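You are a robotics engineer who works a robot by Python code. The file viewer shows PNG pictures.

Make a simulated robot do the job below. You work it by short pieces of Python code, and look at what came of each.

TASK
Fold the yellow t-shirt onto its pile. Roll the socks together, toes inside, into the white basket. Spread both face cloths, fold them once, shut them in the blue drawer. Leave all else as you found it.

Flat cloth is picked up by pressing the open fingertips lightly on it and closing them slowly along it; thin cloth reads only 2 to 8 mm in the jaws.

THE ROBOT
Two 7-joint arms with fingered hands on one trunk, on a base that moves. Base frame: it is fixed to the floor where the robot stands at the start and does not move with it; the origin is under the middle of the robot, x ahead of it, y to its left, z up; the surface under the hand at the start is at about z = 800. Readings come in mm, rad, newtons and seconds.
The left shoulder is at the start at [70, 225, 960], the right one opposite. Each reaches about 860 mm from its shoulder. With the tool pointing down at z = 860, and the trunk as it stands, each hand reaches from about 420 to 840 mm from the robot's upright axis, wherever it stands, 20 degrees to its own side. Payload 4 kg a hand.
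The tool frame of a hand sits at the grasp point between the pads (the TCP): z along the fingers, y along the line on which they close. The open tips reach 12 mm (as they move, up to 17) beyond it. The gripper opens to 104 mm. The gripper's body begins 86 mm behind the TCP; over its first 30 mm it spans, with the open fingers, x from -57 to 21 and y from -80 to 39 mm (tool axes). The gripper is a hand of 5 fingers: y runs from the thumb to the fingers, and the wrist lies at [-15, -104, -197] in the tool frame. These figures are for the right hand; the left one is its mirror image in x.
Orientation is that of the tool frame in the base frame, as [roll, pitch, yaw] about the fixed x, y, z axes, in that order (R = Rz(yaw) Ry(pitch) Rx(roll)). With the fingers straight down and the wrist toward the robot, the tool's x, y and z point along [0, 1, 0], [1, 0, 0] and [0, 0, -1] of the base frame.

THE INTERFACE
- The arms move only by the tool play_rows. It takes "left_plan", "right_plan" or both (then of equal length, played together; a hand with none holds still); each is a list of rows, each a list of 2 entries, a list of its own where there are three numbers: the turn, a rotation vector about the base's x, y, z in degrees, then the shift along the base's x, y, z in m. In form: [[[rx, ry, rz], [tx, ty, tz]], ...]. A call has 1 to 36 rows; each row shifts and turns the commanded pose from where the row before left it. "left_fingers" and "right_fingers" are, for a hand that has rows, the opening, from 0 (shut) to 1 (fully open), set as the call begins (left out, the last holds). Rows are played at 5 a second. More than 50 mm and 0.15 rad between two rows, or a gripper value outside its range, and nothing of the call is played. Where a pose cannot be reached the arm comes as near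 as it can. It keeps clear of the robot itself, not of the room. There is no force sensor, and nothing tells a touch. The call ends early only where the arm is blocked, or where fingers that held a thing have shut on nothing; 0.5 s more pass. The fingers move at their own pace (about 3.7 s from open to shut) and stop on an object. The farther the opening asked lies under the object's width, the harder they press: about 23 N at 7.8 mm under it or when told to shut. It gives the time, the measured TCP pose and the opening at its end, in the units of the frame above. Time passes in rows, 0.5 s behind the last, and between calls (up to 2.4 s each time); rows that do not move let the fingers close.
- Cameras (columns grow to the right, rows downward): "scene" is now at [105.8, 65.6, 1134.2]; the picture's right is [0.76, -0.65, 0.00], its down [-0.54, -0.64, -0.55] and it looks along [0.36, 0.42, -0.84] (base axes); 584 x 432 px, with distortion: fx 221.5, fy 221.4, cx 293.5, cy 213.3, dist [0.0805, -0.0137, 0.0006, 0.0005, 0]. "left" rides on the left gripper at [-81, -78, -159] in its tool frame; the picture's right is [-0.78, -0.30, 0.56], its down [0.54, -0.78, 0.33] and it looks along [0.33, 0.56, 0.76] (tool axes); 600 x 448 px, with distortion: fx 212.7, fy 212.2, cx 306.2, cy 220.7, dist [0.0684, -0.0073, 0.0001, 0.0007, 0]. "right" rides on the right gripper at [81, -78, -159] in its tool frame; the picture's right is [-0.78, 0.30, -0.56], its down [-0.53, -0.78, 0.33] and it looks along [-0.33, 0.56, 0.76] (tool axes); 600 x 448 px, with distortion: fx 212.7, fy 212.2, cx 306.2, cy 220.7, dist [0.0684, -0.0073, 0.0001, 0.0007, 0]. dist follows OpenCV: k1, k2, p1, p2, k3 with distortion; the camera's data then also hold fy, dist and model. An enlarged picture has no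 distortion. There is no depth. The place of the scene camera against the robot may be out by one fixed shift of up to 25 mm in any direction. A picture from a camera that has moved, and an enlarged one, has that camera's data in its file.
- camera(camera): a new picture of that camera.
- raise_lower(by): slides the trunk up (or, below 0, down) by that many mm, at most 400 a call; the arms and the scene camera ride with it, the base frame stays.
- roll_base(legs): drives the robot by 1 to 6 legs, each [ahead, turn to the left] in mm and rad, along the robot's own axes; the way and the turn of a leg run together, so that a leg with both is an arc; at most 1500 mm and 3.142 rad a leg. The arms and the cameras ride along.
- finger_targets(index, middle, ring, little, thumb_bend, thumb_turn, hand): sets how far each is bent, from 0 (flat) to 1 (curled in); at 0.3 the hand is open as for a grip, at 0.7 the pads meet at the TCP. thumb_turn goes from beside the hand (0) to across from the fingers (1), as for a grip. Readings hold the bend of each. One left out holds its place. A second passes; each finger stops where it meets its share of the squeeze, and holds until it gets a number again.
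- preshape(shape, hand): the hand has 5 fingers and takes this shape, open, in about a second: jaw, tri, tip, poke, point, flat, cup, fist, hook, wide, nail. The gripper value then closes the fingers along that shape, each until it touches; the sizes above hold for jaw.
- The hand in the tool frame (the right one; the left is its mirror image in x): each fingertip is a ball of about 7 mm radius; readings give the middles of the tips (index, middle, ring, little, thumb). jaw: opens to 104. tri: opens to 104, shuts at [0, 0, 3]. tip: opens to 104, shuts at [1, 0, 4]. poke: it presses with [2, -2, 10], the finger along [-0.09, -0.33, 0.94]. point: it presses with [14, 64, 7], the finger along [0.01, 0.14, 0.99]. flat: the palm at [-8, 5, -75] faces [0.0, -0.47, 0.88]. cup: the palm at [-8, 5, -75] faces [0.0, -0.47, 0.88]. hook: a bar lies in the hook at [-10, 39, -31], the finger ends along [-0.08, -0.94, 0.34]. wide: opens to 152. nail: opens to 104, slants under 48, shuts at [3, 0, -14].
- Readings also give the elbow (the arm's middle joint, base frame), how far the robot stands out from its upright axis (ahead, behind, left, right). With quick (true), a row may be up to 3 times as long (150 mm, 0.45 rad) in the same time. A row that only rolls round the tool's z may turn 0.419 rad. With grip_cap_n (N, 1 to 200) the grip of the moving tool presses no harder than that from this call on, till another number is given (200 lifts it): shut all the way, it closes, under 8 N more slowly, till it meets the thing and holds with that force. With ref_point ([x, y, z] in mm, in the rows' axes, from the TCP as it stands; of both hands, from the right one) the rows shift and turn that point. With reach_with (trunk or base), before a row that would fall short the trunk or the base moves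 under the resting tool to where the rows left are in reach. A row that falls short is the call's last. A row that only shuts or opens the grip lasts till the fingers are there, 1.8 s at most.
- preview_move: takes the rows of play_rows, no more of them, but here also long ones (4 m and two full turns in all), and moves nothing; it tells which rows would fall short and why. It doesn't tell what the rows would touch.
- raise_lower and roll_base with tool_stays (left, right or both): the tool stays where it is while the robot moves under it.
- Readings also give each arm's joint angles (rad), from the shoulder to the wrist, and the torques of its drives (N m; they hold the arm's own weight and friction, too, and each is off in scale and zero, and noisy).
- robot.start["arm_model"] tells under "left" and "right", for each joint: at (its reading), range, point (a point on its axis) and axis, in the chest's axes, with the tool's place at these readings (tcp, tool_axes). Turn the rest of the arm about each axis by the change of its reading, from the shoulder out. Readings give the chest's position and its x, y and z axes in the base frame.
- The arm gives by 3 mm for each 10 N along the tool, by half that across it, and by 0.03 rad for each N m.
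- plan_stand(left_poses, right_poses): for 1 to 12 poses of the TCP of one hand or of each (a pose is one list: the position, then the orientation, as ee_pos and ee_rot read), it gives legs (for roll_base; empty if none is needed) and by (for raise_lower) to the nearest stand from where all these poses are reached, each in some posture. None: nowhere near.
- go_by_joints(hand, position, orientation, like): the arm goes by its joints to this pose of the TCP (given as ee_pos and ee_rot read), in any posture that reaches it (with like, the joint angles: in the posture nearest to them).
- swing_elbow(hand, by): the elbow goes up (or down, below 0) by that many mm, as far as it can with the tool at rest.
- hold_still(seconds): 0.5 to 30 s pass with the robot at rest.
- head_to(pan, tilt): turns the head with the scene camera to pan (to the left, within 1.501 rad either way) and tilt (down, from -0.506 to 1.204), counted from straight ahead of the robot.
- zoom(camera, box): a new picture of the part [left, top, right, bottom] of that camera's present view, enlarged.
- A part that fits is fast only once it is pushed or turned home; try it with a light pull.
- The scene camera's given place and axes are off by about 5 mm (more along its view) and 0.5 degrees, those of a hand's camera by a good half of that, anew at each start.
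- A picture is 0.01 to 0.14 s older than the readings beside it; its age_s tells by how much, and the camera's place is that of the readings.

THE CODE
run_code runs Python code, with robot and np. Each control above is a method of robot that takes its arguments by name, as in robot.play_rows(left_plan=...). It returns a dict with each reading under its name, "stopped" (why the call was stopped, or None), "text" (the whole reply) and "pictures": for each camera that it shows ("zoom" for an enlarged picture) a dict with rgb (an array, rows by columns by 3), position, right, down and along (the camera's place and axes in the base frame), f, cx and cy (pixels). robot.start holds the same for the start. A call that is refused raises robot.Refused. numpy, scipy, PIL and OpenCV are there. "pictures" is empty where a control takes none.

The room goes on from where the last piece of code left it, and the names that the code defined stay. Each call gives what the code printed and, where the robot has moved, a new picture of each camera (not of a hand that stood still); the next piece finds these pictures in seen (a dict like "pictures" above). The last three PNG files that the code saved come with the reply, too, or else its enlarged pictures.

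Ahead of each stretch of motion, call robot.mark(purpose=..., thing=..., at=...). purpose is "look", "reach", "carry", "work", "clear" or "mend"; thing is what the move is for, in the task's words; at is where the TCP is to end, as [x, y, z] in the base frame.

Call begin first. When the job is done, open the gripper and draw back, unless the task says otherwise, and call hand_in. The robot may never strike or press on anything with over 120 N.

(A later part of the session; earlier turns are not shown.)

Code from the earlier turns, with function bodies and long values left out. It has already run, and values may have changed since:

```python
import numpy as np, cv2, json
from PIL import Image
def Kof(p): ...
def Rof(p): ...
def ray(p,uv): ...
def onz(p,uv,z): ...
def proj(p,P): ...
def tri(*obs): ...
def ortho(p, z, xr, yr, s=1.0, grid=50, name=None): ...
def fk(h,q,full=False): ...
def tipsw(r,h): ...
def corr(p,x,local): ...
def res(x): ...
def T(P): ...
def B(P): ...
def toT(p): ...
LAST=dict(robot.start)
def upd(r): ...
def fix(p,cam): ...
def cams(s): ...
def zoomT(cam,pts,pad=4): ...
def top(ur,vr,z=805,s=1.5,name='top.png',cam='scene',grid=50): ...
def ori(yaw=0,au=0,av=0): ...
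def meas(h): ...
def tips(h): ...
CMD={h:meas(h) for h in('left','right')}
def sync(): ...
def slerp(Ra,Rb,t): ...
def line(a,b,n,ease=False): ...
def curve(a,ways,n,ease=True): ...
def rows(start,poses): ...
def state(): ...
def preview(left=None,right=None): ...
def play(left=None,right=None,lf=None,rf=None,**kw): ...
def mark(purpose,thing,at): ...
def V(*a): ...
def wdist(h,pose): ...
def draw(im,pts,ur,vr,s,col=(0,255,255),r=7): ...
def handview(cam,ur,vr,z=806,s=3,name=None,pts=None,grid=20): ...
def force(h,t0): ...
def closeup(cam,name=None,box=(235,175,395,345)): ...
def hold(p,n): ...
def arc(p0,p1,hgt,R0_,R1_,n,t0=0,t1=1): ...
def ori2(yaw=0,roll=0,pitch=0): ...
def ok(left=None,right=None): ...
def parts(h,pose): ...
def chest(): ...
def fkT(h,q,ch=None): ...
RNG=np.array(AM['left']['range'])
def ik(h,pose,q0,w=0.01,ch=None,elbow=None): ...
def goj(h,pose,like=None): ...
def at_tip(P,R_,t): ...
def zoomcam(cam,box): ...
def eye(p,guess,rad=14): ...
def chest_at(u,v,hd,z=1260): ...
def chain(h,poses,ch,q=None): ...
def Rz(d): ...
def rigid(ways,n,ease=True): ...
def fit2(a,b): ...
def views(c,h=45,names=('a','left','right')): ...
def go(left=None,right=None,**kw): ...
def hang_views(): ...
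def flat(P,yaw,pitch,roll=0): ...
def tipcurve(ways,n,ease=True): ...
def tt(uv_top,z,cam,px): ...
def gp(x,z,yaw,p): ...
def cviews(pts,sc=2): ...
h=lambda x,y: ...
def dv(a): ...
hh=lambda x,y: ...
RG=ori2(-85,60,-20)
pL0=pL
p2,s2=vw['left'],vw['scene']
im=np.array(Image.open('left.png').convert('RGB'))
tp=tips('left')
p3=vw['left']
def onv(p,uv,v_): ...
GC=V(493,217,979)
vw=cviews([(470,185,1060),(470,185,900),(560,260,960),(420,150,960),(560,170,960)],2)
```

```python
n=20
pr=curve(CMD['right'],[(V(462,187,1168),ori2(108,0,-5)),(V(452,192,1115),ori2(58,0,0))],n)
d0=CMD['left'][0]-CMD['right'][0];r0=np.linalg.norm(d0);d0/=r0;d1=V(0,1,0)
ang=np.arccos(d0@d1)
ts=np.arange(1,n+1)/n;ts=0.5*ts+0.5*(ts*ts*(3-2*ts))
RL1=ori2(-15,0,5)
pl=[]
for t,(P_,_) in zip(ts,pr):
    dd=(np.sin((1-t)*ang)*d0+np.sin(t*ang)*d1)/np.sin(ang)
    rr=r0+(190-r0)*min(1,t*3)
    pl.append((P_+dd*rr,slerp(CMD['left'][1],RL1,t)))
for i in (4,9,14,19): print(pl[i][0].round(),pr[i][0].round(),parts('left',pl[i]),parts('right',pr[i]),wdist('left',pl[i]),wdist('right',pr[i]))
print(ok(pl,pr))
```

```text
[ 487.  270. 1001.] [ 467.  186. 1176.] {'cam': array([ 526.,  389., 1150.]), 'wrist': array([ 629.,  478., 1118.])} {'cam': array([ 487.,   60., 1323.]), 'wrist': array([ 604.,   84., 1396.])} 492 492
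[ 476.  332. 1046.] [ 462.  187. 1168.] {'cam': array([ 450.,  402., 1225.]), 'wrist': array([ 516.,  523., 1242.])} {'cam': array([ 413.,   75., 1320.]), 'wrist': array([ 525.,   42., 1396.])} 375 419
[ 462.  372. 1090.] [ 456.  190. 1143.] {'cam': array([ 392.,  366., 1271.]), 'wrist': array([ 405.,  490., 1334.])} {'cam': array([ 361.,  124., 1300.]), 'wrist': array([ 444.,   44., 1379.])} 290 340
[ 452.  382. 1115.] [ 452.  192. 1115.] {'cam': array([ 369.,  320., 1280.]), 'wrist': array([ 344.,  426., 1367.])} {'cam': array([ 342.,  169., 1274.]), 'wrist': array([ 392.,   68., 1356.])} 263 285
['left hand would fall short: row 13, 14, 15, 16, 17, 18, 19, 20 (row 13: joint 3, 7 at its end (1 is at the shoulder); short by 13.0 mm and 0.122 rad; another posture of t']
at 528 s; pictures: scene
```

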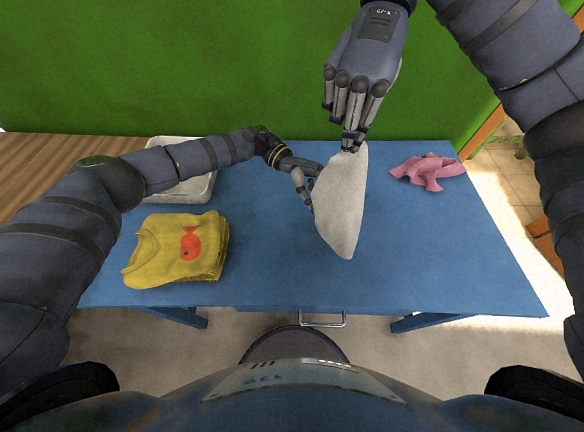

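```python
def opening(uf,zf,RL1,n=20,zm=1165,vr=192,dist=190):
    pr=curve(CMD['right'],[(V((470+uf)/2,187,zm),ori2(108,0,-8)),(V(uf,vr,zf),ori2(58,0,-5))],n)
    d0=CMD['left'][0]-CMD['right'][0];r0=np.linalg.norm(d0);d0/=r0;d1=V(0,1,0);ang=np.arccos(d0@d1)
    ts=np.arange(1,n+1)/n;ts=0.5*ts+0.5*(ts*ts*(3-2*ts));pl=[]
    for t,(P_,_) in zip(ts,pr):
        dd=(np.sin((1-t)*ang)*d0+np.sin(t*ang)*d1)/np.sin(ang)
        pl.append((P_+dd*(r0+(dist-r0)*min(1,t*3)),slerp(CMD['left'][1],RL1,t)))
    return pl,pr
print([ (k,np.round(v,2)) for k,v in LAST.items() if 'joint' in k and 'torq' not in k]);print(RNG.round(2))
for uf,zf,o in((490,1075,(-15,0,0)),(490,1075,(-25,5,-10)),(490,1075,(-30,10,-20)),(520,1075,(-25,5,-10)),(470,1075,(-35,10,-10)),(470,1075,(-20,10,-25))):
    pl,pr=opening(uf,zf,ori2(*o),zm=1150)
    print(uf,zf,o,ok(pl,pr))
```

```text
[('left_joint angles', array([ 1.23,  0.31, -1.57,  1.13, -0.39,  1.39,  2.34])), ('right_joint angles', array([ 1.51,  0.42, -1.01,  1.54,  2.41, -1.98, -1.22])), ("left joints allow a turn about the tool's z of", array([ 0.7 , -1.05])), ("right joints allow a turn about the tool's z of", array([ 4.89, -1.22]))]
[[-1.15  2.97]
 [-0.4   2.57]
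 [-2.57  2.57]
 [ 0.03  2.51]
 [-2.86  2.86]
 [-2.01  2.01]
 [-3.    3.  ]]
490 1075 (-15, 0, 0) ['left hand would fall short: row 13, 14, 15, 16, 17, 18, 19 (row 13: joint 3, 7 at its end (1 is at the shoulder); short by 9.0 mm and 0.087 rad; another posture of the ar']
490 1075 (-25, 5, -10) ['left hand would fall short: row 14, 15, 16, 17, 18, 19 (row 14: joint 3, 7 at its end (1 is at the shoulder); short by 6.0 mm and 0.07 rad; another posture of the arm rea']
490 1075 (-30, 10, -20) ['left hand would fall short: row 15, 16, 17, 18, 19 (row 15: joint 3, 7 at its end (1 is at the shoulder); short by 4.0 mm and 0.052 rad; the last pose is in reach with th']
520 1075 (-25, 5, -10) ['left hand would fall short: row 15, 16, 17, 18, 19 (row 15: joint 3, 7 at its end (1 is at the shoulder); short by 6.0 mm and 0.087 rad; another posture of the arm reache']
470 1075 (-35, 10, -10) ['left hand would fall short: row 16, 17, 18 (row 16: joint 3, 7 at its end (1 is at the shoulder); short by 7.0 mm and 0.087 rad; another posture of the arm reaches the la']
470 1075 (-20, 10, -25) ['left hand would fall short: row 14, 15, 16, 17, 18, 19 (row 14: joint 3, 7 at its end (1 is at the shoulder); short by 9.0 mm and 0.105 rad; the last pose is in reach wit']
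at 528 s; pictures: scene
```

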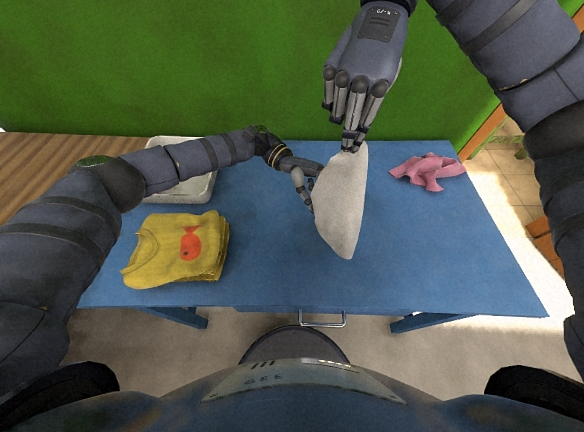

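```python
qL=np.array(LAST['left_joint angles']);qR=np.array(LAST['right_joint angles'])
for P_ in((470,380,1075),(520,380,1075),(560,380,950),(680,380,830),(620,380,830)):
    print(P_)
    for o in((-15,0,0),(-30,0,0),(-45,0,0),(-30,-10,0),(-30,15,0),(-15,0,25),(-30,0,25),(0,0,30),(0,10,45)):
        q,e=ik('left',(V(*P_),ori2(*o)),qL)
        print('   ',o,round(e,2),q.round(2),wdist('left',(V(*P_),ori2(*o))))
```

```text
(470, 380, 1075)
    (-15, 0, 0) 18.27 [ 2.5   0.73 -2.56  1.98 -0.61  0.53  2.99] 232
    (-30, 0, 0) 12.36 [ 2.57  0.72 -2.56  2.07 -0.69  0.53  2.99] 242
    (-45, 0, 0) 6.57 [ 2.62  0.74 -2.56  2.18 -0.8   0.5   2.99] 263
    (-30, -10, 0) 14.65 [ 2.65  0.6  -2.56  2.06 -0.71  0.57  2.99] 229
    (-30, 15, 0) 8.68 [ 2.49  0.85 -2.56  2.11 -0.62  0.46  2.99] 266
    (-15, 0, 25) 16.23 [ 2.46  0.44 -2.56  1.75 -0.43  0.92  2.99] 350
    (-30, 0, 25) 10.28 [ 2.56  0.37 -2.56  1.87 -0.47  0.87  2.99] 355
    (0, 0, 30) 21.67 [ 2.33  0.49 -2.56  1.61 -0.38  1.    2.99] 369
    (0, 10, 45) 20.84 [ 2.19  0.5  -2.56  1.51 -0.26  1.13  2.99] 418
(520, 380, 1075)
    (-15, 0, 0) 16.11 [ 2.45  0.67 -2.56  1.87 -0.6   0.51  2.99] 276
    (-30, 0, 0) 10.25 [ 2.51  0.66 -2.56  1.96 -0.68  0.5   2.99] 287
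    (-45, 0, 0) 4.53 [ 2.55  0.67 -2.56  2.07 -0.8   0.46  2.99] 309
    (-30, -10, 0) 12.7 [ 2.56  0.58 -2.56  1.94 -0.74  0.54  2.99] 273
    (-30, 15, 0) 6.4 [ 2.45  0.76 -2.56  2.01 -0.58  0.44  2.99] 312
    (-15, 0, 25) 14.29 [ 2.39  0.41 -2.56  1.6  -0.45  0.95  2.99] 395
    (-30, 0, 25) 8.47 [ 2.47  0.35 -2.56  1.72 -0.5   0.9   2.99] 399
    (0, 0, 30) 19.72 [ 2.27  0.43 -2.56  1.45 -0.38  1.05  2.99] 414
    (0, 10, 45) 19.13 [ 2.14  0.43 -2.56  1.31 -0.26  1.23  2.99] 466
(560, 380, 950)
    (-15, 0, 0) 14.4 [ 2.06  0.66 -2.56  1.78 -0.71  0.21  2.99] 292
    (-30, 0, 0) 9.57 [ 2.12  0.64 -2.56  1.84 -0.85  0.24  2.99] 305
    (-45, 0, 0) 4.78 [ 2.15  0.63 -2.56  1.92 -1.    0.24  2.99] 329
    (-30, -10, 0) 12.84 [ 2.15  0.6  -2.56  1.81 -0.93  0.3   2.99] 289
    (-30, 15, 0) 4.5 [ 2.09  0.71 -2.56  1.9  -0.74  0.18  2.99] 337
    (-15, 0, 25) 12.91 [ 2.04  0.4  -2.56  1.47 -0.53  0.74  2.99] 407
    (-30, 0, 25) 8.23 [ 2.11  0.35 -2.56  1.56 -0.64  0.72  2.99] 412
    (0, 0, 30) 17.27 [ 1.95  0.43 -2.56  1.35 -0.41  0.81  2.99] 427
    (0, 10, 45) 15.79 [ 1.85  0.4  -2.56  1.19 -0.27  1.04  2.99] 487
(680, 380, 830)
    (-15, 0, 0) 8.49 [ 1.71  0.38 -2.56  1.31 -0.63  0.08  2.99] 432
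    (-30, 0, 0) 4.19 [ 1.75  0.37 -2.56  1.37 -0.81  0.1   2.99] 445
    (-45, 0, 0) 0.0 [ 1.78  0.37 -2.56  1.45 -1.    0.08  2.99] 469
    (-30, -10, 0) 7.75 [ 1.74  0.33 -2.56  1.3  -0.9   0.15  2.99] 429
    (-30, 15, 0) 0.0 [ 1.72  0.44 -2.5   1.41 -0.35  0.12  2.62] 479
    (-15, 0, 25) 6.9 [ 1.32 -0.14 -2.56  0.04 -0.58  1.21  2.99] 533
    (-30, 0, 25) 2.78 [ 1.69  0.13 -2.56  0.98 -0.68  0.72  2.99] 539
    (0, 0, 30) 9.24 [ 1.31 -0.07 -2.56  0.04 -0.47  1.25  2.99] 553
    (0, 10, 45) 8.57 [ 1.29 -0.01 -2.56  0.04 -0.32  1.41  2.99] 616
(620, 380, 830)
    (-15, 0, 0) 0.0 [ 1.84  0.38 -2.56  1.83  0.51 -0.6   1.96] 376
    (-30, 0, 0) 6.73 [ 1.77  0.48 -2.56  1.55 -0.88  0.05  2.99] 389
    (-45, 0, 0) 2.65 [ 1.8   0.47 -2.56  1.61 -1.06  0.06  2.99] 412
    (-30, -10, 0) 10.41 [ 1.78  0.44 -2.56  1.49 -0.95  0.1   2.99] 373
    (-30, 15, 0) 0.0 [ 1.79  0.52 -2.56  1.68  0.27 -0.07  1.98] 422
    (-15, 0, 25) 9.56 [ 1.7   0.26 -2.56  1.13 -0.55  0.65  2.99] 475
    (-30, 0, 25) 5.57 [ 1.76  0.23 -2.56  1.23 -0.7   0.63  2.99] 480
    (0, 0, 30) 13.33 [ 1.61  0.26 -2.56  0.95 -0.4   0.77  2.99] 495
    (0, 10, 45) 10.35 [ 1.26 -0.01 -2.56  0.04 -0.33  1.47  2.99] 558
at 528 s; pictures: none, as the robot has not moved
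```

```python
def opening(Rp,lay,RL1,n=18,zm=1150,dist=190,ry=58):
    Rp=V(*Rp)
    pr=curve(CMD['right'],[(V((470+Rp[0])/2,(185+Rp[1])/2,zm),ori2((158+ry+lay)/2,0,-8)),(Rp,ori2(ry+lay,0,-5))],n)
    d0=CMD['left'][0]-CMD['right'][0];r0=np.linalg.norm(d0);d0/=r0;d1=dv(90+lay);ang=np.arccos(d0@d1)
    ts=np.arange(1,n+1)/n;ts=0.5*ts+0.5*(ts*ts*(3-2*ts));pl=[]
    for t,(P_,_) in zip(ts,pr):
        dd=(np.sin((1-t)*ang)*d0+np.sin(t*ang)*d1)/np.sin(ang)
        pl.append((P_+dd*(r0+(dist-r0)*min(1,t*3)),slerp(CMD['left'][1],RL1,t)))
    return pl,pr
def layp(a,b,lay,RLm,RLe,RRe,n=16):
    d_=dv(lay)
    W=[(-20,1030),(20,960),(100,885),(215,830)]
    pl=curve(a,[(V(*(a[0]+d_*s)[:2],z),slerp(a[1],RLm,min(1,(i+1)/2)) if i<2 else slerp(RLm,RLe,(i-1)/2)) for i,(s,z) in enumerate(W)],n)
    off=b[0]-a[0]
    pr=[(p[0]+off,slerp(b[1],RRe,(i+1)/n)) for i,p in enumerate(pl)]
    return pl,pr
for lay,o,om,oe in((-15,(-55,10,-10),(-45,20,-10),(-20,15,10)),(-15,(-50,10,-20),(-35,15,-15),(-15,5,15)),(-15,(-55,5,-10),(-45,20,0),(-25,20,20)),(-15,(-45,10,-25),(-30,10,-25),(-15,0,20))):
    pl,pr=opening((470,205,1075),lay,ori2(*o))
    l2,r2=layp(pl[-1],pr[-1],lay,ori2(*om),ori2(*oe),ori2(58+lay,0,0))
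    print(lay,o,om,oe,ok(pl+l2,pr+r2))
```

```text
-15 (-55, 10, -10) (-45, 20, -10) (-20, 15, 10) ['left hand would fall short: row 33 (row 33: joint 3, 7 at its end (1 is at the shoulder); short by 7.0 mm and 0.035 rad; another posture of the arm reaches the last pose;']
-15 (-50, 10, -20) (-35, 15, -15) (-15, 5, 15) ['left hand would fall short: row 20, 21, 23, 25, 27 (row 20: joint 3, 7 at its end (1 is at the shoulder); short by 18.0 mm and 0.052 rad; another posture of the arm reach']
-15 (-55, 5, -10) (-45, 20, 0) (-25, 20, 20) ['every row is in reach']
-15 (-45, 10, -25) (-30, 10, -25) (-15, 0, 20) ['left hand would fall short: row 19, 20, 21, 22, 23 (row 19: joint 3, 7 at its end (1 is at the shoulder); short by 13.0 mm and 0.035 rad; another posture of the arm reach']
at 528 s; pictures: scene
```

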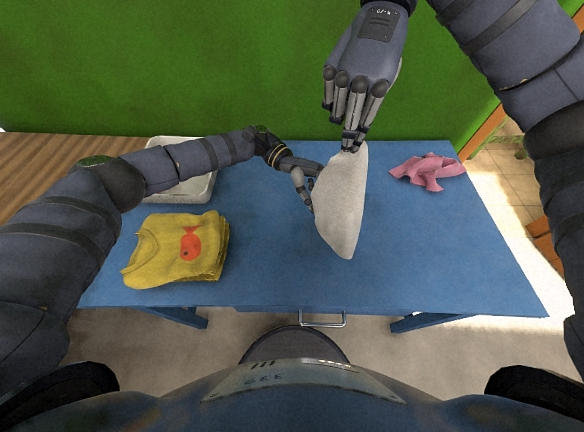

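```python
pl,pr=opening((475,205,1085),-15,ori2(-55,5,-10),n=20,zm=1160)
if ok(pl,pr)!=['every row is in reach']:
    print(ok(pl,pr));pl,pr=opening((470,205,1075),-15,ori2(-55,5,-10))
mark('work','white face cloth',pl[-1][0])
go(pl,pr)
state()
vw=cviews([(470,160,1100),(470,160,820),(540,430,1100),(420,430,820),(560,170,960)],2)
```

```text
left at [ 525.4  388.9 1083.7] err [ 1.2  0.4 -1.3] rot err [-0.2  0.2  0. ] gap 0.0 bend [0.69, 0.71, 1.0, 1.0, 0.7, 1.0] elbow [ 283.  751. 1339.]
right at [ 474.   205.  1084.9] err [-1.   0.  -0.1] rot err [0.5 0.1 0.2] gap 0.0 bend [0.7, 0.7, 1.0, 1.0, 0.69, 1.0] elbow [ 389. -196. 1216.]
at 534 s; pictures: scene, right, left, a.png, left.png, right.png
```

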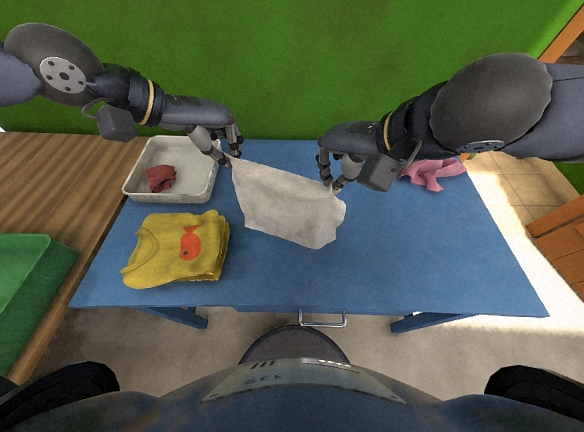

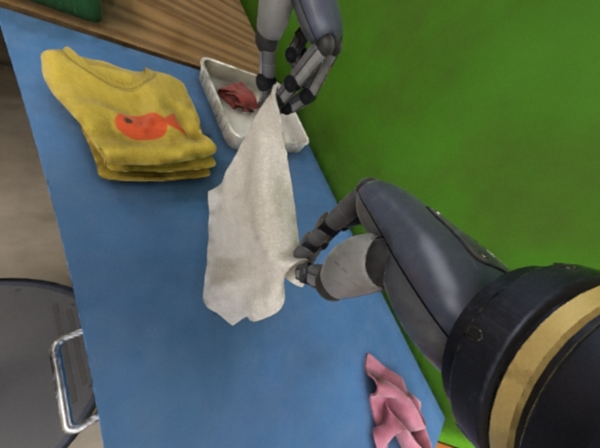

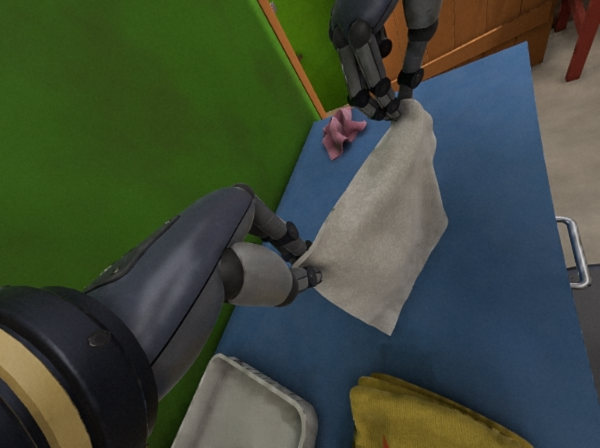

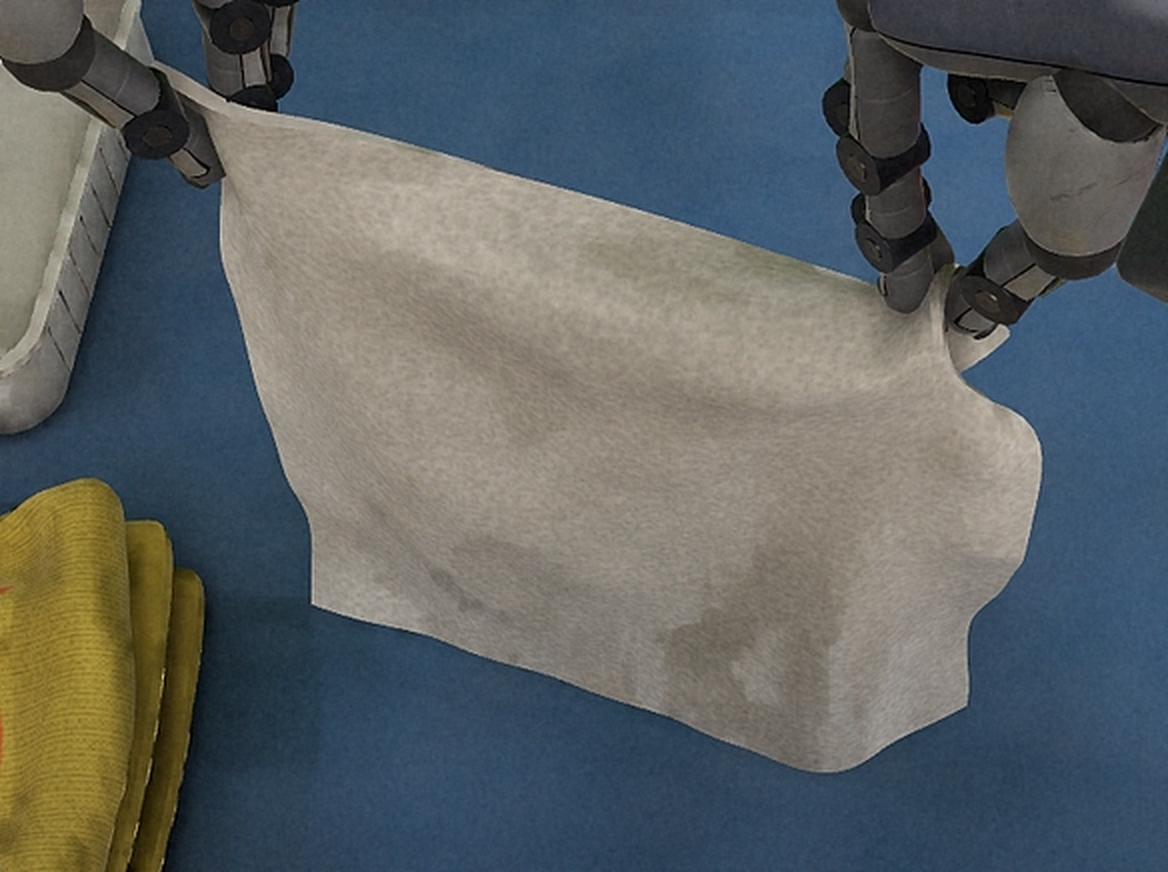

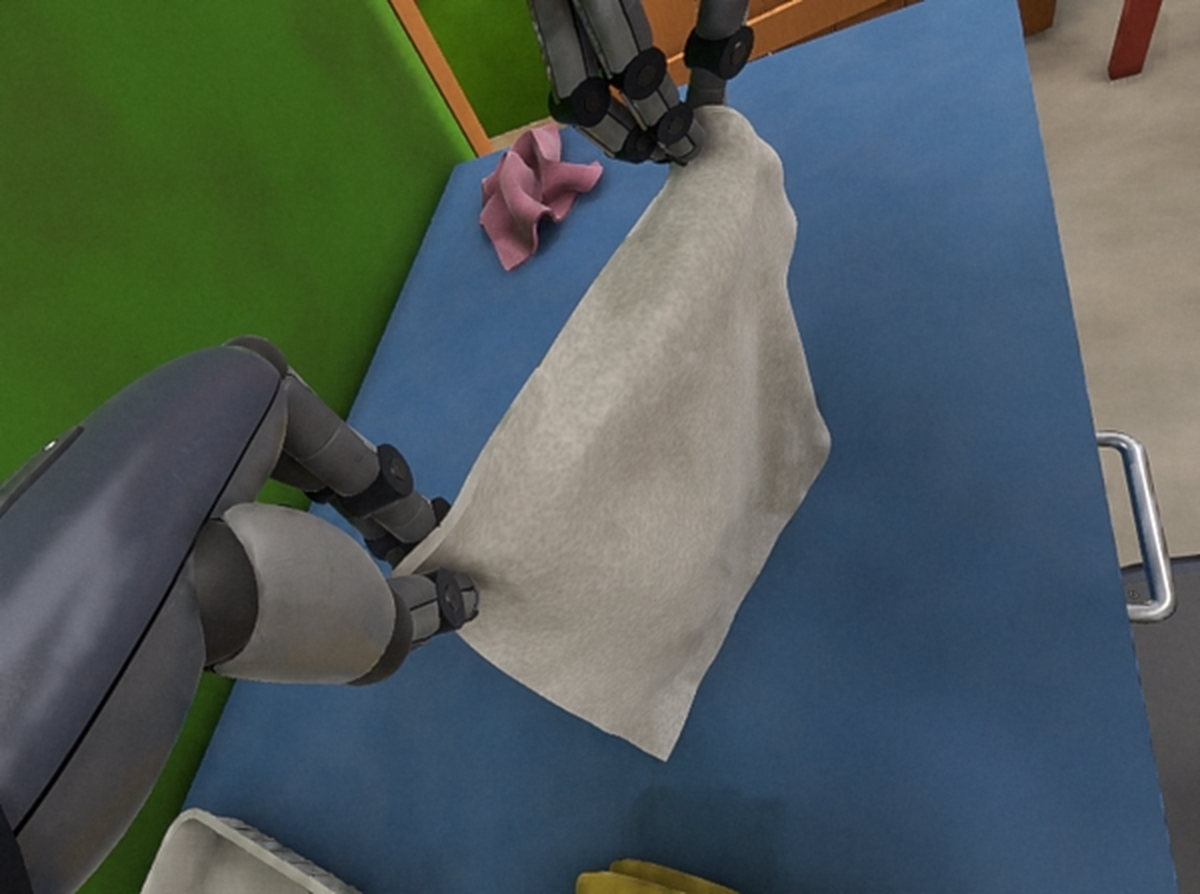

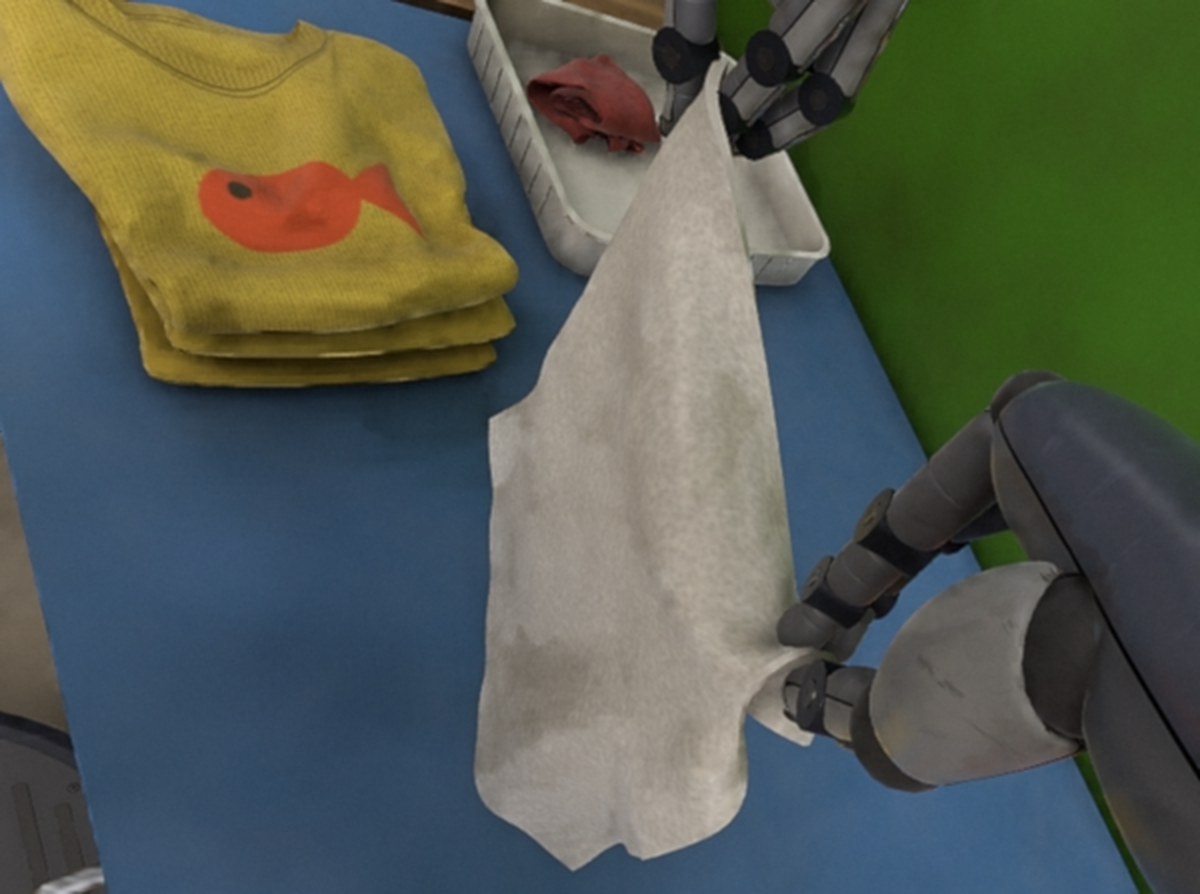

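```python
s_,l_,r_=vw['scene'],vw['left'],vw['right']
print('A',tri((s_,hh(312,604)),(l_,hh(665,760)),(r_,hh(490,418))))
print('D',tri((s_,hh(968,706)),(r_,hh(575,868))))
print('bulge',tri((s_,hh(830,771)),(l_,hh(829,445)),(r_,hh(478,780))))
print('Btip',tri((s_,hh(1008,333)),(r_,hh(812,742))))
print('Ctip',tri((s_,hh(150,62)),(r_,hh(722,55))))
print('edge',tri((s_,hh(1035,430)),(r_,hh(745,790))),tri((s_,hh(1020,568)),(r_,hh(640,858))))
print(np.round(LAST['left_joint angles'],2),np.round(LAST['right_joint angles'],2),T(LAST['chest position']).round())
```

```text
A (array([513.5, 409.6, 841.5]), [1.8, 0.7, 1.3])
D (array([478.1, 156.1, 835.1]), [3.7, 3.7])
bulge (array([442.2, 212.8, 855.7]), [4.9, 0.6, 4.9])
Btip (array([ 468. ,  181.5, 1073.2]), [2.1, 2.1])
Ctip (array([ 526.3,  403.5, 1103.2]), [0.8, 0.8])
edge (array([ 452.4,  175. , 1055.6]), [4.6, 4.6]) (array([452.8, 164.2, 980.2]), [2.3, 2.3])
[ 2.4   0.98 -2.38  2.17 -1.05  0.47  3.02] [ 1.6   0.84 -1.32  2.42  1.23 -1.25  0.91] [  78.  257. 1204.]
at 534 s; pictures: none, as the robot has not moved
```

```python
def lay2(back,RLm,RLe,n=24,lay=-8,end=250):
    a,b=CMD['left'],CMD['right']
    M=(a[0]+b[0])/2;d_=dv(lay)
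    W=[(-back,1062,0.0),(-back+35,1020,0.15),(-back+95,945,0.45),(-back+170,872,0.75),(-back+end,820,1.0)]
    wl=[];wr=[]
    for s,z,t in W:
        m=V(*(M+d_*s)[:2],z);hd=dv(105+(90+lay-105)*min(1,t*1.5));half=95+2*t
        RL=slerp(a[1],RLm,t/0.45) if t<=0.45 else slerp(RLm,RLe,(t-0.45)/0.55)
        wl.append((m+hd*half+V(0,0,2*t),RL));wr.append((m-hd*half-V(0,0,3*t),slerp(b[1],ori2(75,0,0),min(1,0.35+t*1.3))))
    pm=curve((M,np.eye(3)),[((l[0]+r[0])/2,np.eye(3)) for l,r in zip(wl,wr)],n)
    # keep both hands in step: interpolate both on the same parameter
    from scipy.interpolate import PchipInterpolator
    P=np.array([M]+[(l[0]+r[0])/2 for l,r in zip(wl,wr)]);s=np.r_[0,np.cumsum(np.linalg.norm(np.diff(P,axis=0),axis=1))];s/=s[-1]
    return sync2([a]+wl,[b]+wr,s,n)
def sync2(WL,WR,s,n,ease=True):
    from scipy.interpolate import PchipInterpolator
    s=np.array(s,float);ts=np.arange(1,n+1)/n
    if ease: ts=0.5*ts+0.5*(ts*ts*(3-2*ts))
    out=[]
    for W in (WL,WR):
        f=PchipInterpolator(s,np.array([w[0] for w in W],float));o=[]
        for t in ts:
            i=max(0,min(np.searchsorted(s,t-1e-9)-1,len(W)-2))
            o.append((f(t),slerp(W[i][1],W[i+1][1],(t-s[i])/(s[i+1]-s[i]))))
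        out.append(o)
    return out
for back in (60,35):
  for om,oe in(((-48,20,0),(-25,20,20)),((-52,20,-5),(-25,18,10)),((-55,15,-5),(-30,15,20))):
    pl,pr=lay2(back,ori2(*om),ori2(*oe))
    print(back,om,oe,pl[-1][0].round(),pr[-1][0].round(),wdist('left',pl[-1]),wdist('right',pr[-1]),ok(pl,pr))
```

```text
60 (-48, 20, 0) (-25, 20, 20) [701. 366. 822.] [674. 174. 817.] 564 522 ['left hand would fall short: row 2, 3, 4 (row 2: joint 3, 7 at its end (1 is at the shoulder); short by 21.0 mm and 0.0 rad; another posture of the arm reaches the last po']
60 (-52, 20, -5) (-25, 18, 10) [701. 366. 822.] [674. 174. 817.] 525 522 ['left hand would fall short: row 2, 3, 4 (row 2: joint 3, 7 at its end (1 is at the shoulder); short by 21.0 mm and 0.0 rad; another posture of the arm reaches the last po']
60 (-55, 15, -5) (-30, 15, 20) [701. 366. 822.] [674. 174. 817.] 565 522 ['left hand would fall short: row 2, 3, 4 (row 2: joint 3, 7 at its end (1 is at the shoulder); short by 21.0 mm and 0.0 rad; another posture of the arm reaches the last po']
35 (-48, 20, 0) (-25, 20, 20) [726. 363. 822.] [699. 171. 817.] 588 546 ['left hand would fall short: row 2, 3 (row 2: joint 3, 7 at its end (1 is at the shoulder); short by 21.0 mm and 0.017 rad; another posture of the arm reaches the last pos']
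35 (-52, 20, -5) (-25, 18, 10) [726. 363. 822.] [699. 171. 817.] 549 546 ['left hand would fall short: row 2, 3 (row 2: joint 3, 7 at its end (1 is at the shoulder); short by 21.0 mm and 0.017 rad; another posture of the arm reaches the last pos']
35 (-55, 15, -5) (-30, 15, 20) [726. 363. 822.] [699. 171. 817.] 589 546 ['left hand would fall short: row 2, 3 (row 2: joint 3, 7 at its end (1 is at the shoulder); short by 21.0 mm and 0.017 rad; another posture of the arm reaches the last pos']
at 534 s; pictures: scene
```

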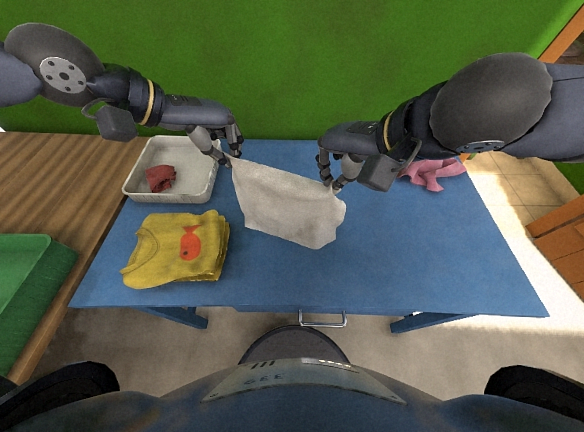

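```python
def lay2(back,OL,n=24,lay=-8,end=250):
    a,b=CMD['left'],CMD['right']
    M=(a[0]+b[0])/2;d_=dv(lay)
    W=[(-back,1062,0.0),(-back+35,1020,0.15),(-back+95,945,0.45),(-back+170,872,0.75),(-back+end,820,1.0)]
    wl=[];wr=[]
    for (s,z,t),o in zip(W,OL):
        m=V(*(M+d_*s)[:2],z);hd=dv(105+(90+lay-105)*min(1,t*1.5));half=95+2*t
        wl.append((m+hd*half+V(0,0,2*t),ori2(*o)));wr.append((m-hd*half-V(0,0,3*t),slerp(b[1],ori2(75,0,0),min(1,0.35+t*1.3))))
    P=np.array([M]+[(l[0]+r[0])/2 for l,r in zip(wl,wr)]);dd=np.linalg.norm(np.diff(P,axis=0),axis=1);dd[0]*=1.3
    s=np.r_[0,np.cumsum(dd)];s/=s[-1]
    return sync2([a]+wl,[b]+wr,s,n)
good=None
for back,OL in((55,[(-66,18,-10),(-60,20,-8),(-50,20,-3),(-38,20,8),(-25,18,18)]),(55,[(-70,22,-10),(-62,22,-8),(-50,20,-3),(-38,20,8),(-25,18,18)]),(35,[(-66,18,-10),(-60,20,-8),(-50,20,-3),(-38,20,8),(-25,18,18)])):
    pl,pr=lay2(back,OL);o=ok(pl,pr);print(back,o)
    if o==['every row is in reach']: good=(pl,pr);break
if good:
    mark('work','white face cloth',pl[-1][0])
    go(pl,pr);state()
    top((380,800),(60,480),z=805,s=2,name='top.png')
    vw=cviews([(430,130,805),(430,430,805),(750,420,830),(750,110,830)],2)
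```

```text
55 ['every row is in reach']
left at [707.4 366.9 821. ] err [ 1.3  1.2 -1. ] rot err [-0.2  0.1 -0.3] gap 0.0 bend [0.69, 0.71, 1.0, 1.0, 0.7, 1.0] elbow [ 466.  559. 1201.]
right at [677.4 173.6 819.3] err [-1.8  0.1  2.3] rot err [0.2 0.3 0.1] gap 0.0 bend [0.7, 0.7, 1.0, 1.0, 0.69, 1.0] elbow [ 423. -113. 1085.]
at 539 s; pictures: scene, right, left, a.png, left.png, right.png
```

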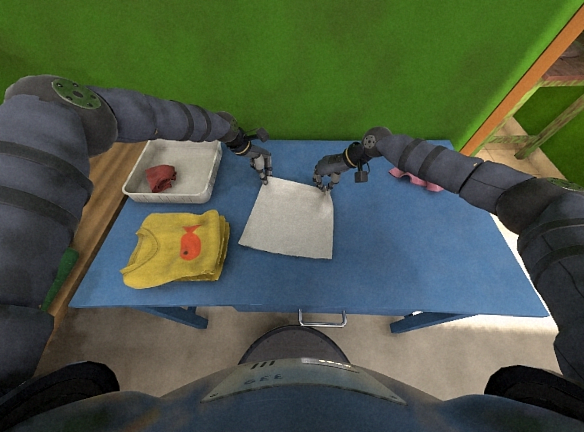

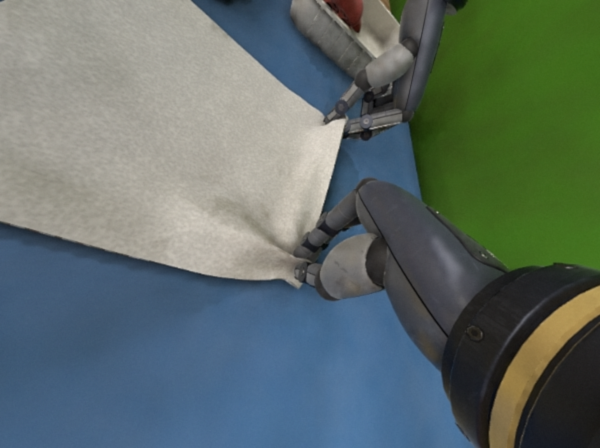

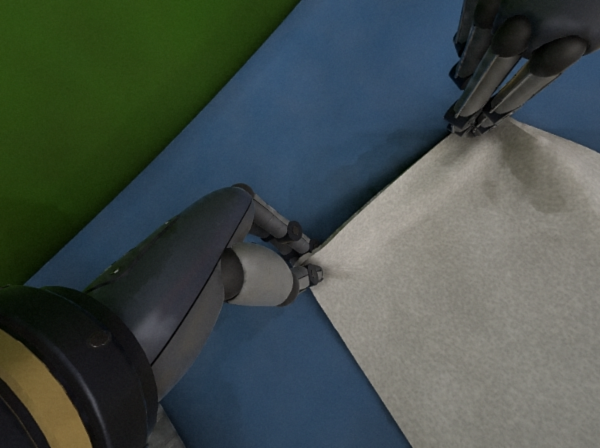

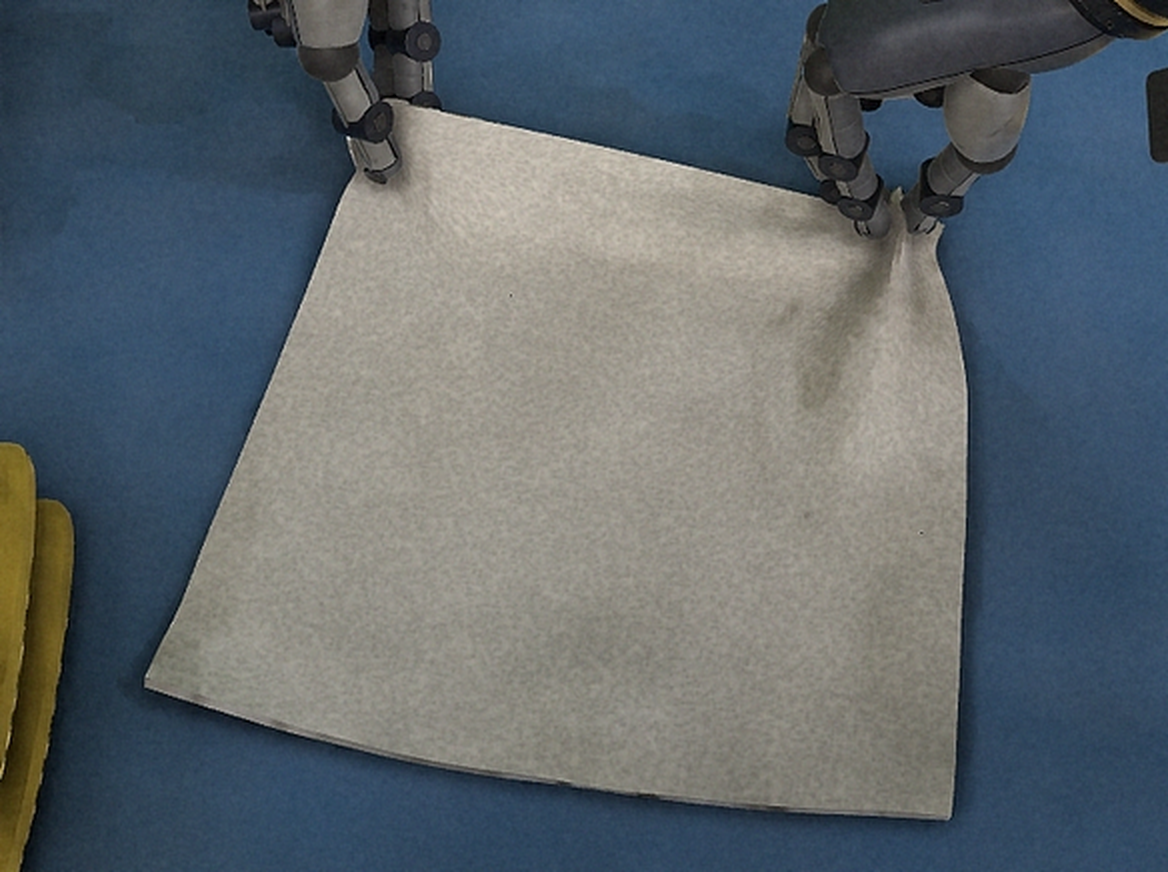

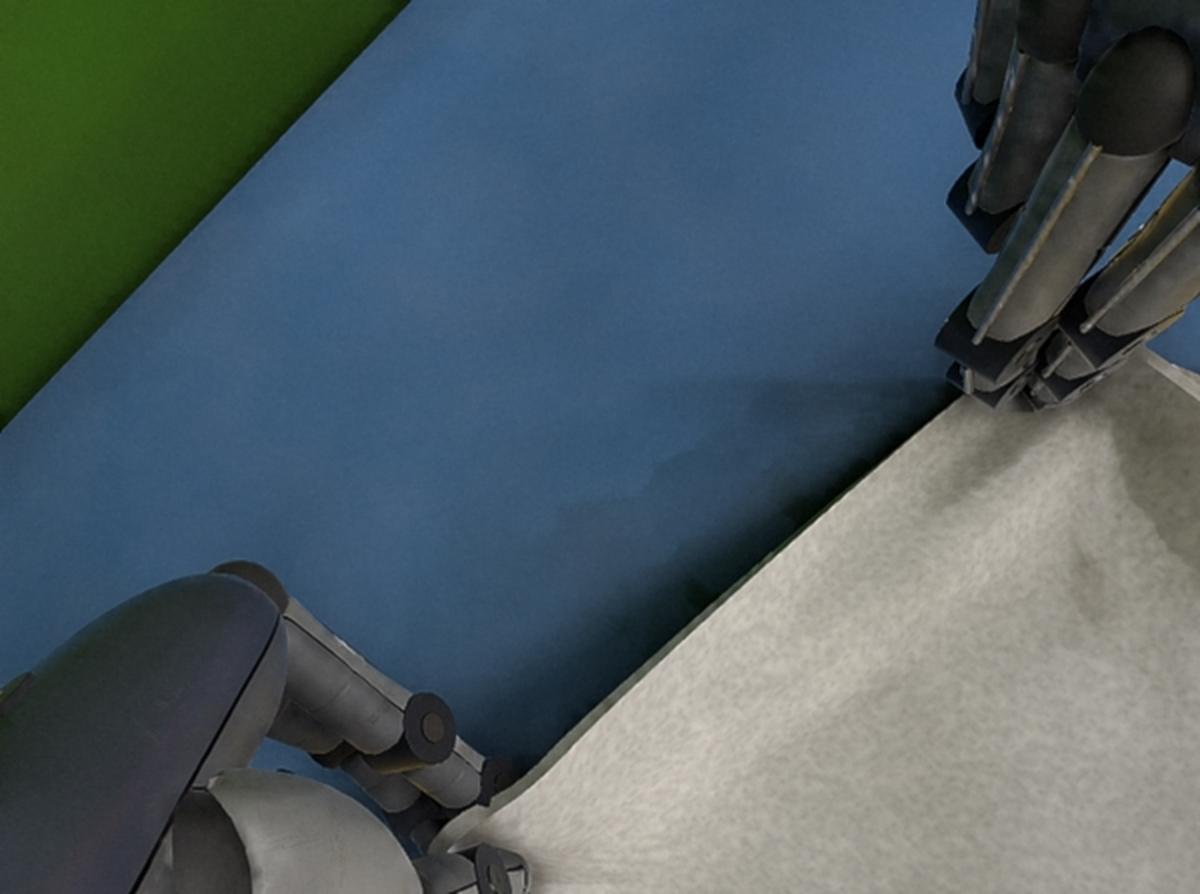

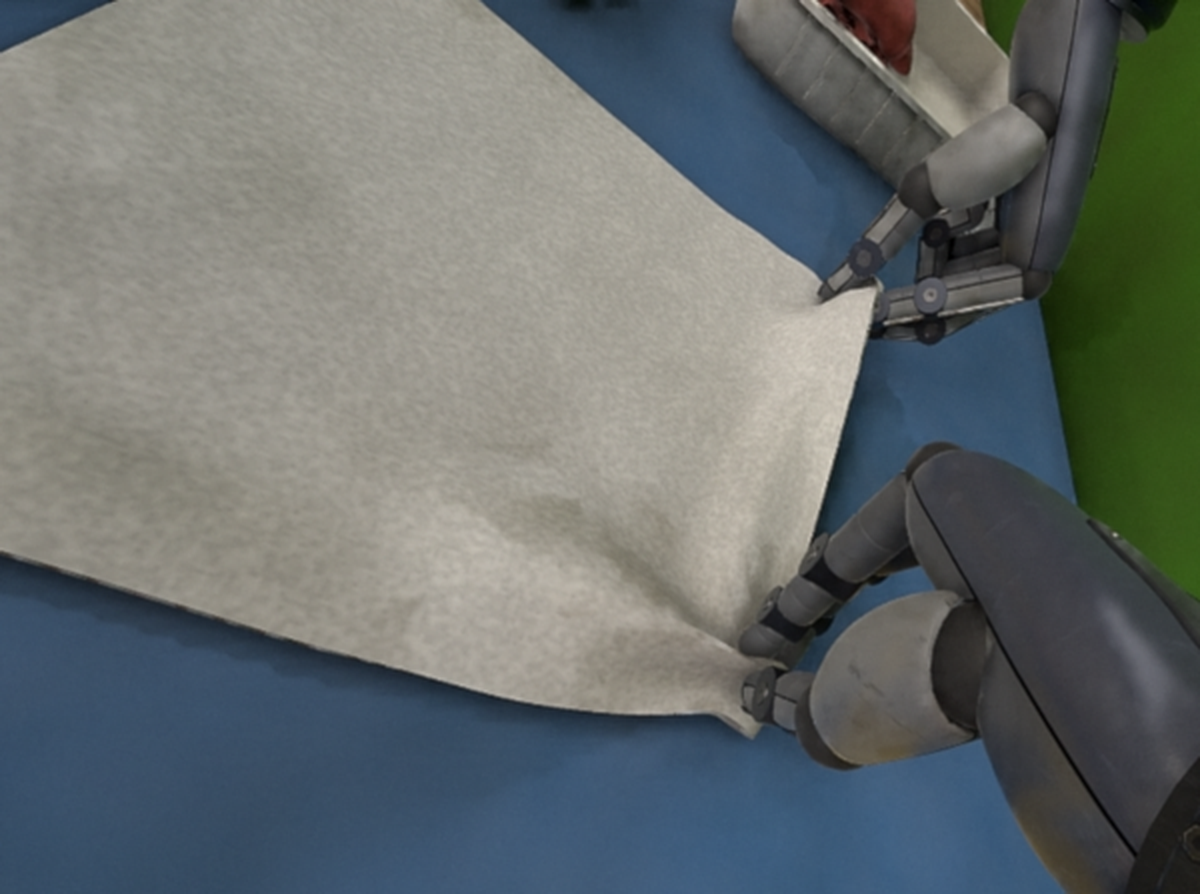

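```python
a,b=CMD['left'],CMD['right']
a1=(a[0]+dv(-15)*22+V(0,0,7),a[1]);b1=(b[0]-dv(75)*20+V(0,0,-2),b[1])
pl=line(a,a1,7)+curve(a1,[(a1[0]+V(8,0,30),a[1]),(V(715,345,930),ori2(-35,15,5))],6)
pr=line(b,b1,7)+curve(b1,[(b1[0]+V(0,0,30),b[1]),(V(660,110,930),ori2(50,0,0))],6)
mark('clear','white face cloth',pl[-1][0])
go(pl,pr,lf=0.4,rf=0.4);state()
pw=top((380,800),(60,480),z=805,s=2,name='top.png')
```

```text
left at [716.2 346.4 928.8] err [ 1.2  1.4 -1.2] rot err [-0.2 -0.1  0.2] gap 40.6 bend [0.53, 0.54, 0.95, 0.96, 0.54, 1.0] elbow [ 448.  595. 1270.]
right at [659.1 109.  929.8] err [-0.9 -1.  -0.2] rot err [ 0.1  0.3 -0. ] gap 39.8 bend [0.54, 0.54, 0.95, 0.96, 0.55, 1.0] elbow [ 382. -196. 1152.]
at 542 s; pictures: scene, right, left, top.png
```

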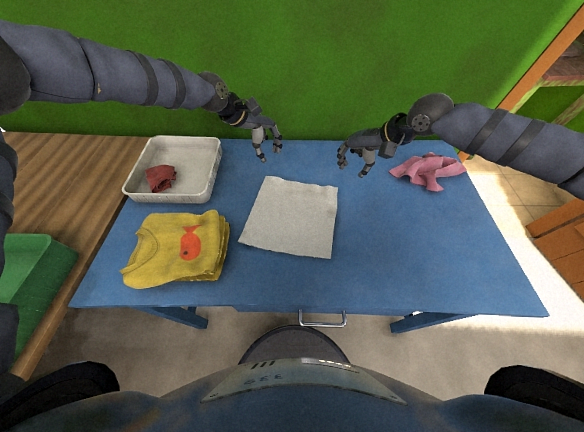

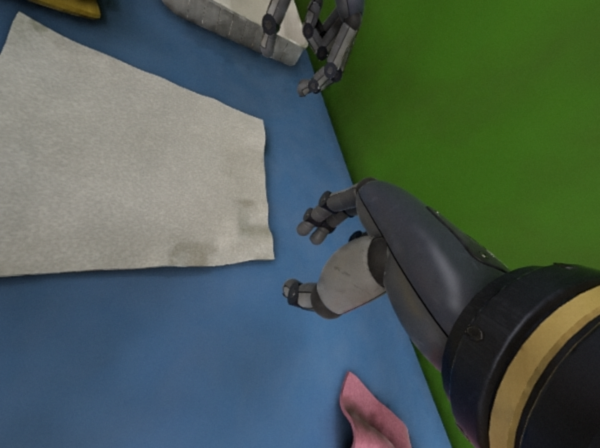

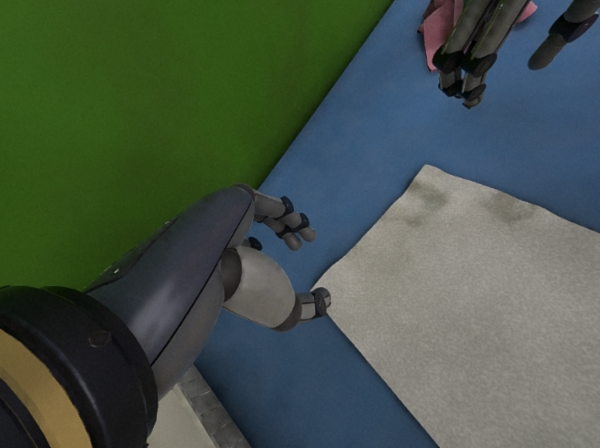

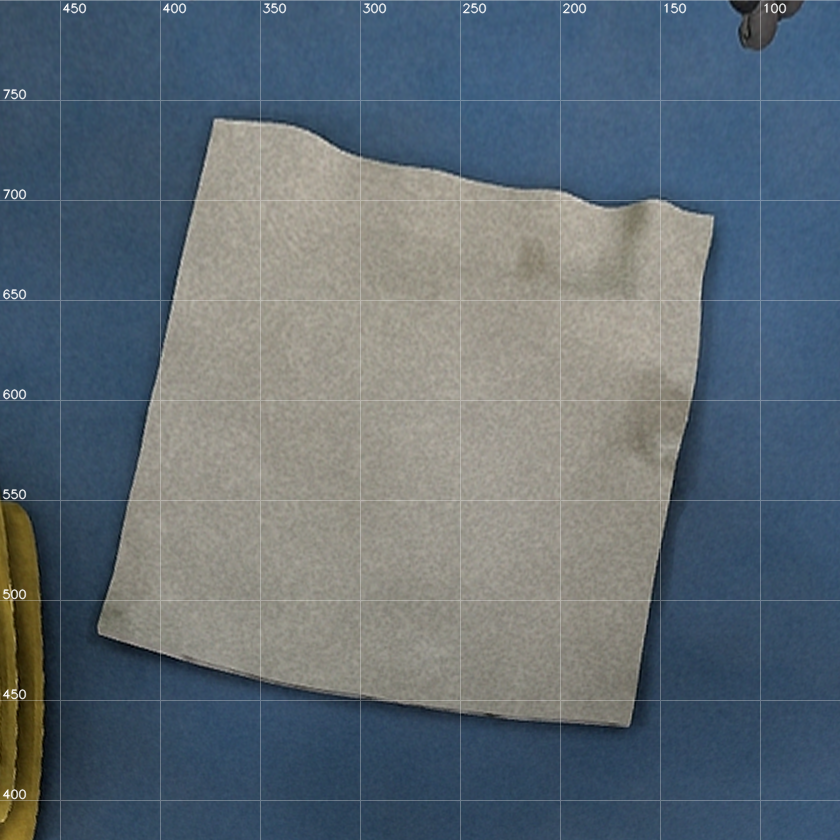

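```python
pp=top((640,930),(-350,-20),z=805,s=3,name='top.png')
Image.fromarray(pp['rgb']).resize((pp['rgb'].shape[1]*2,pp['rgb'].shape[0]*2),Image.LANCZOS).save('a.png')
print(np.round(LAST['left_joint angles'],2),np.round(LAST['right_joint angles'],2))
print({k:v for k,v in LAST.items() if 'stands' in k or 'base' in k})
```

```text
[ 1.83  0.37 -2.35  1.24 -0.63  0.5   2.93] [ 1.34  0.85 -1.48  1.67  1.44 -0.86 -0.05]
{'stands out': [710.0, 270.0, 410.0, 530.0]}
at 542 s; pictures: top.png, a.png
```

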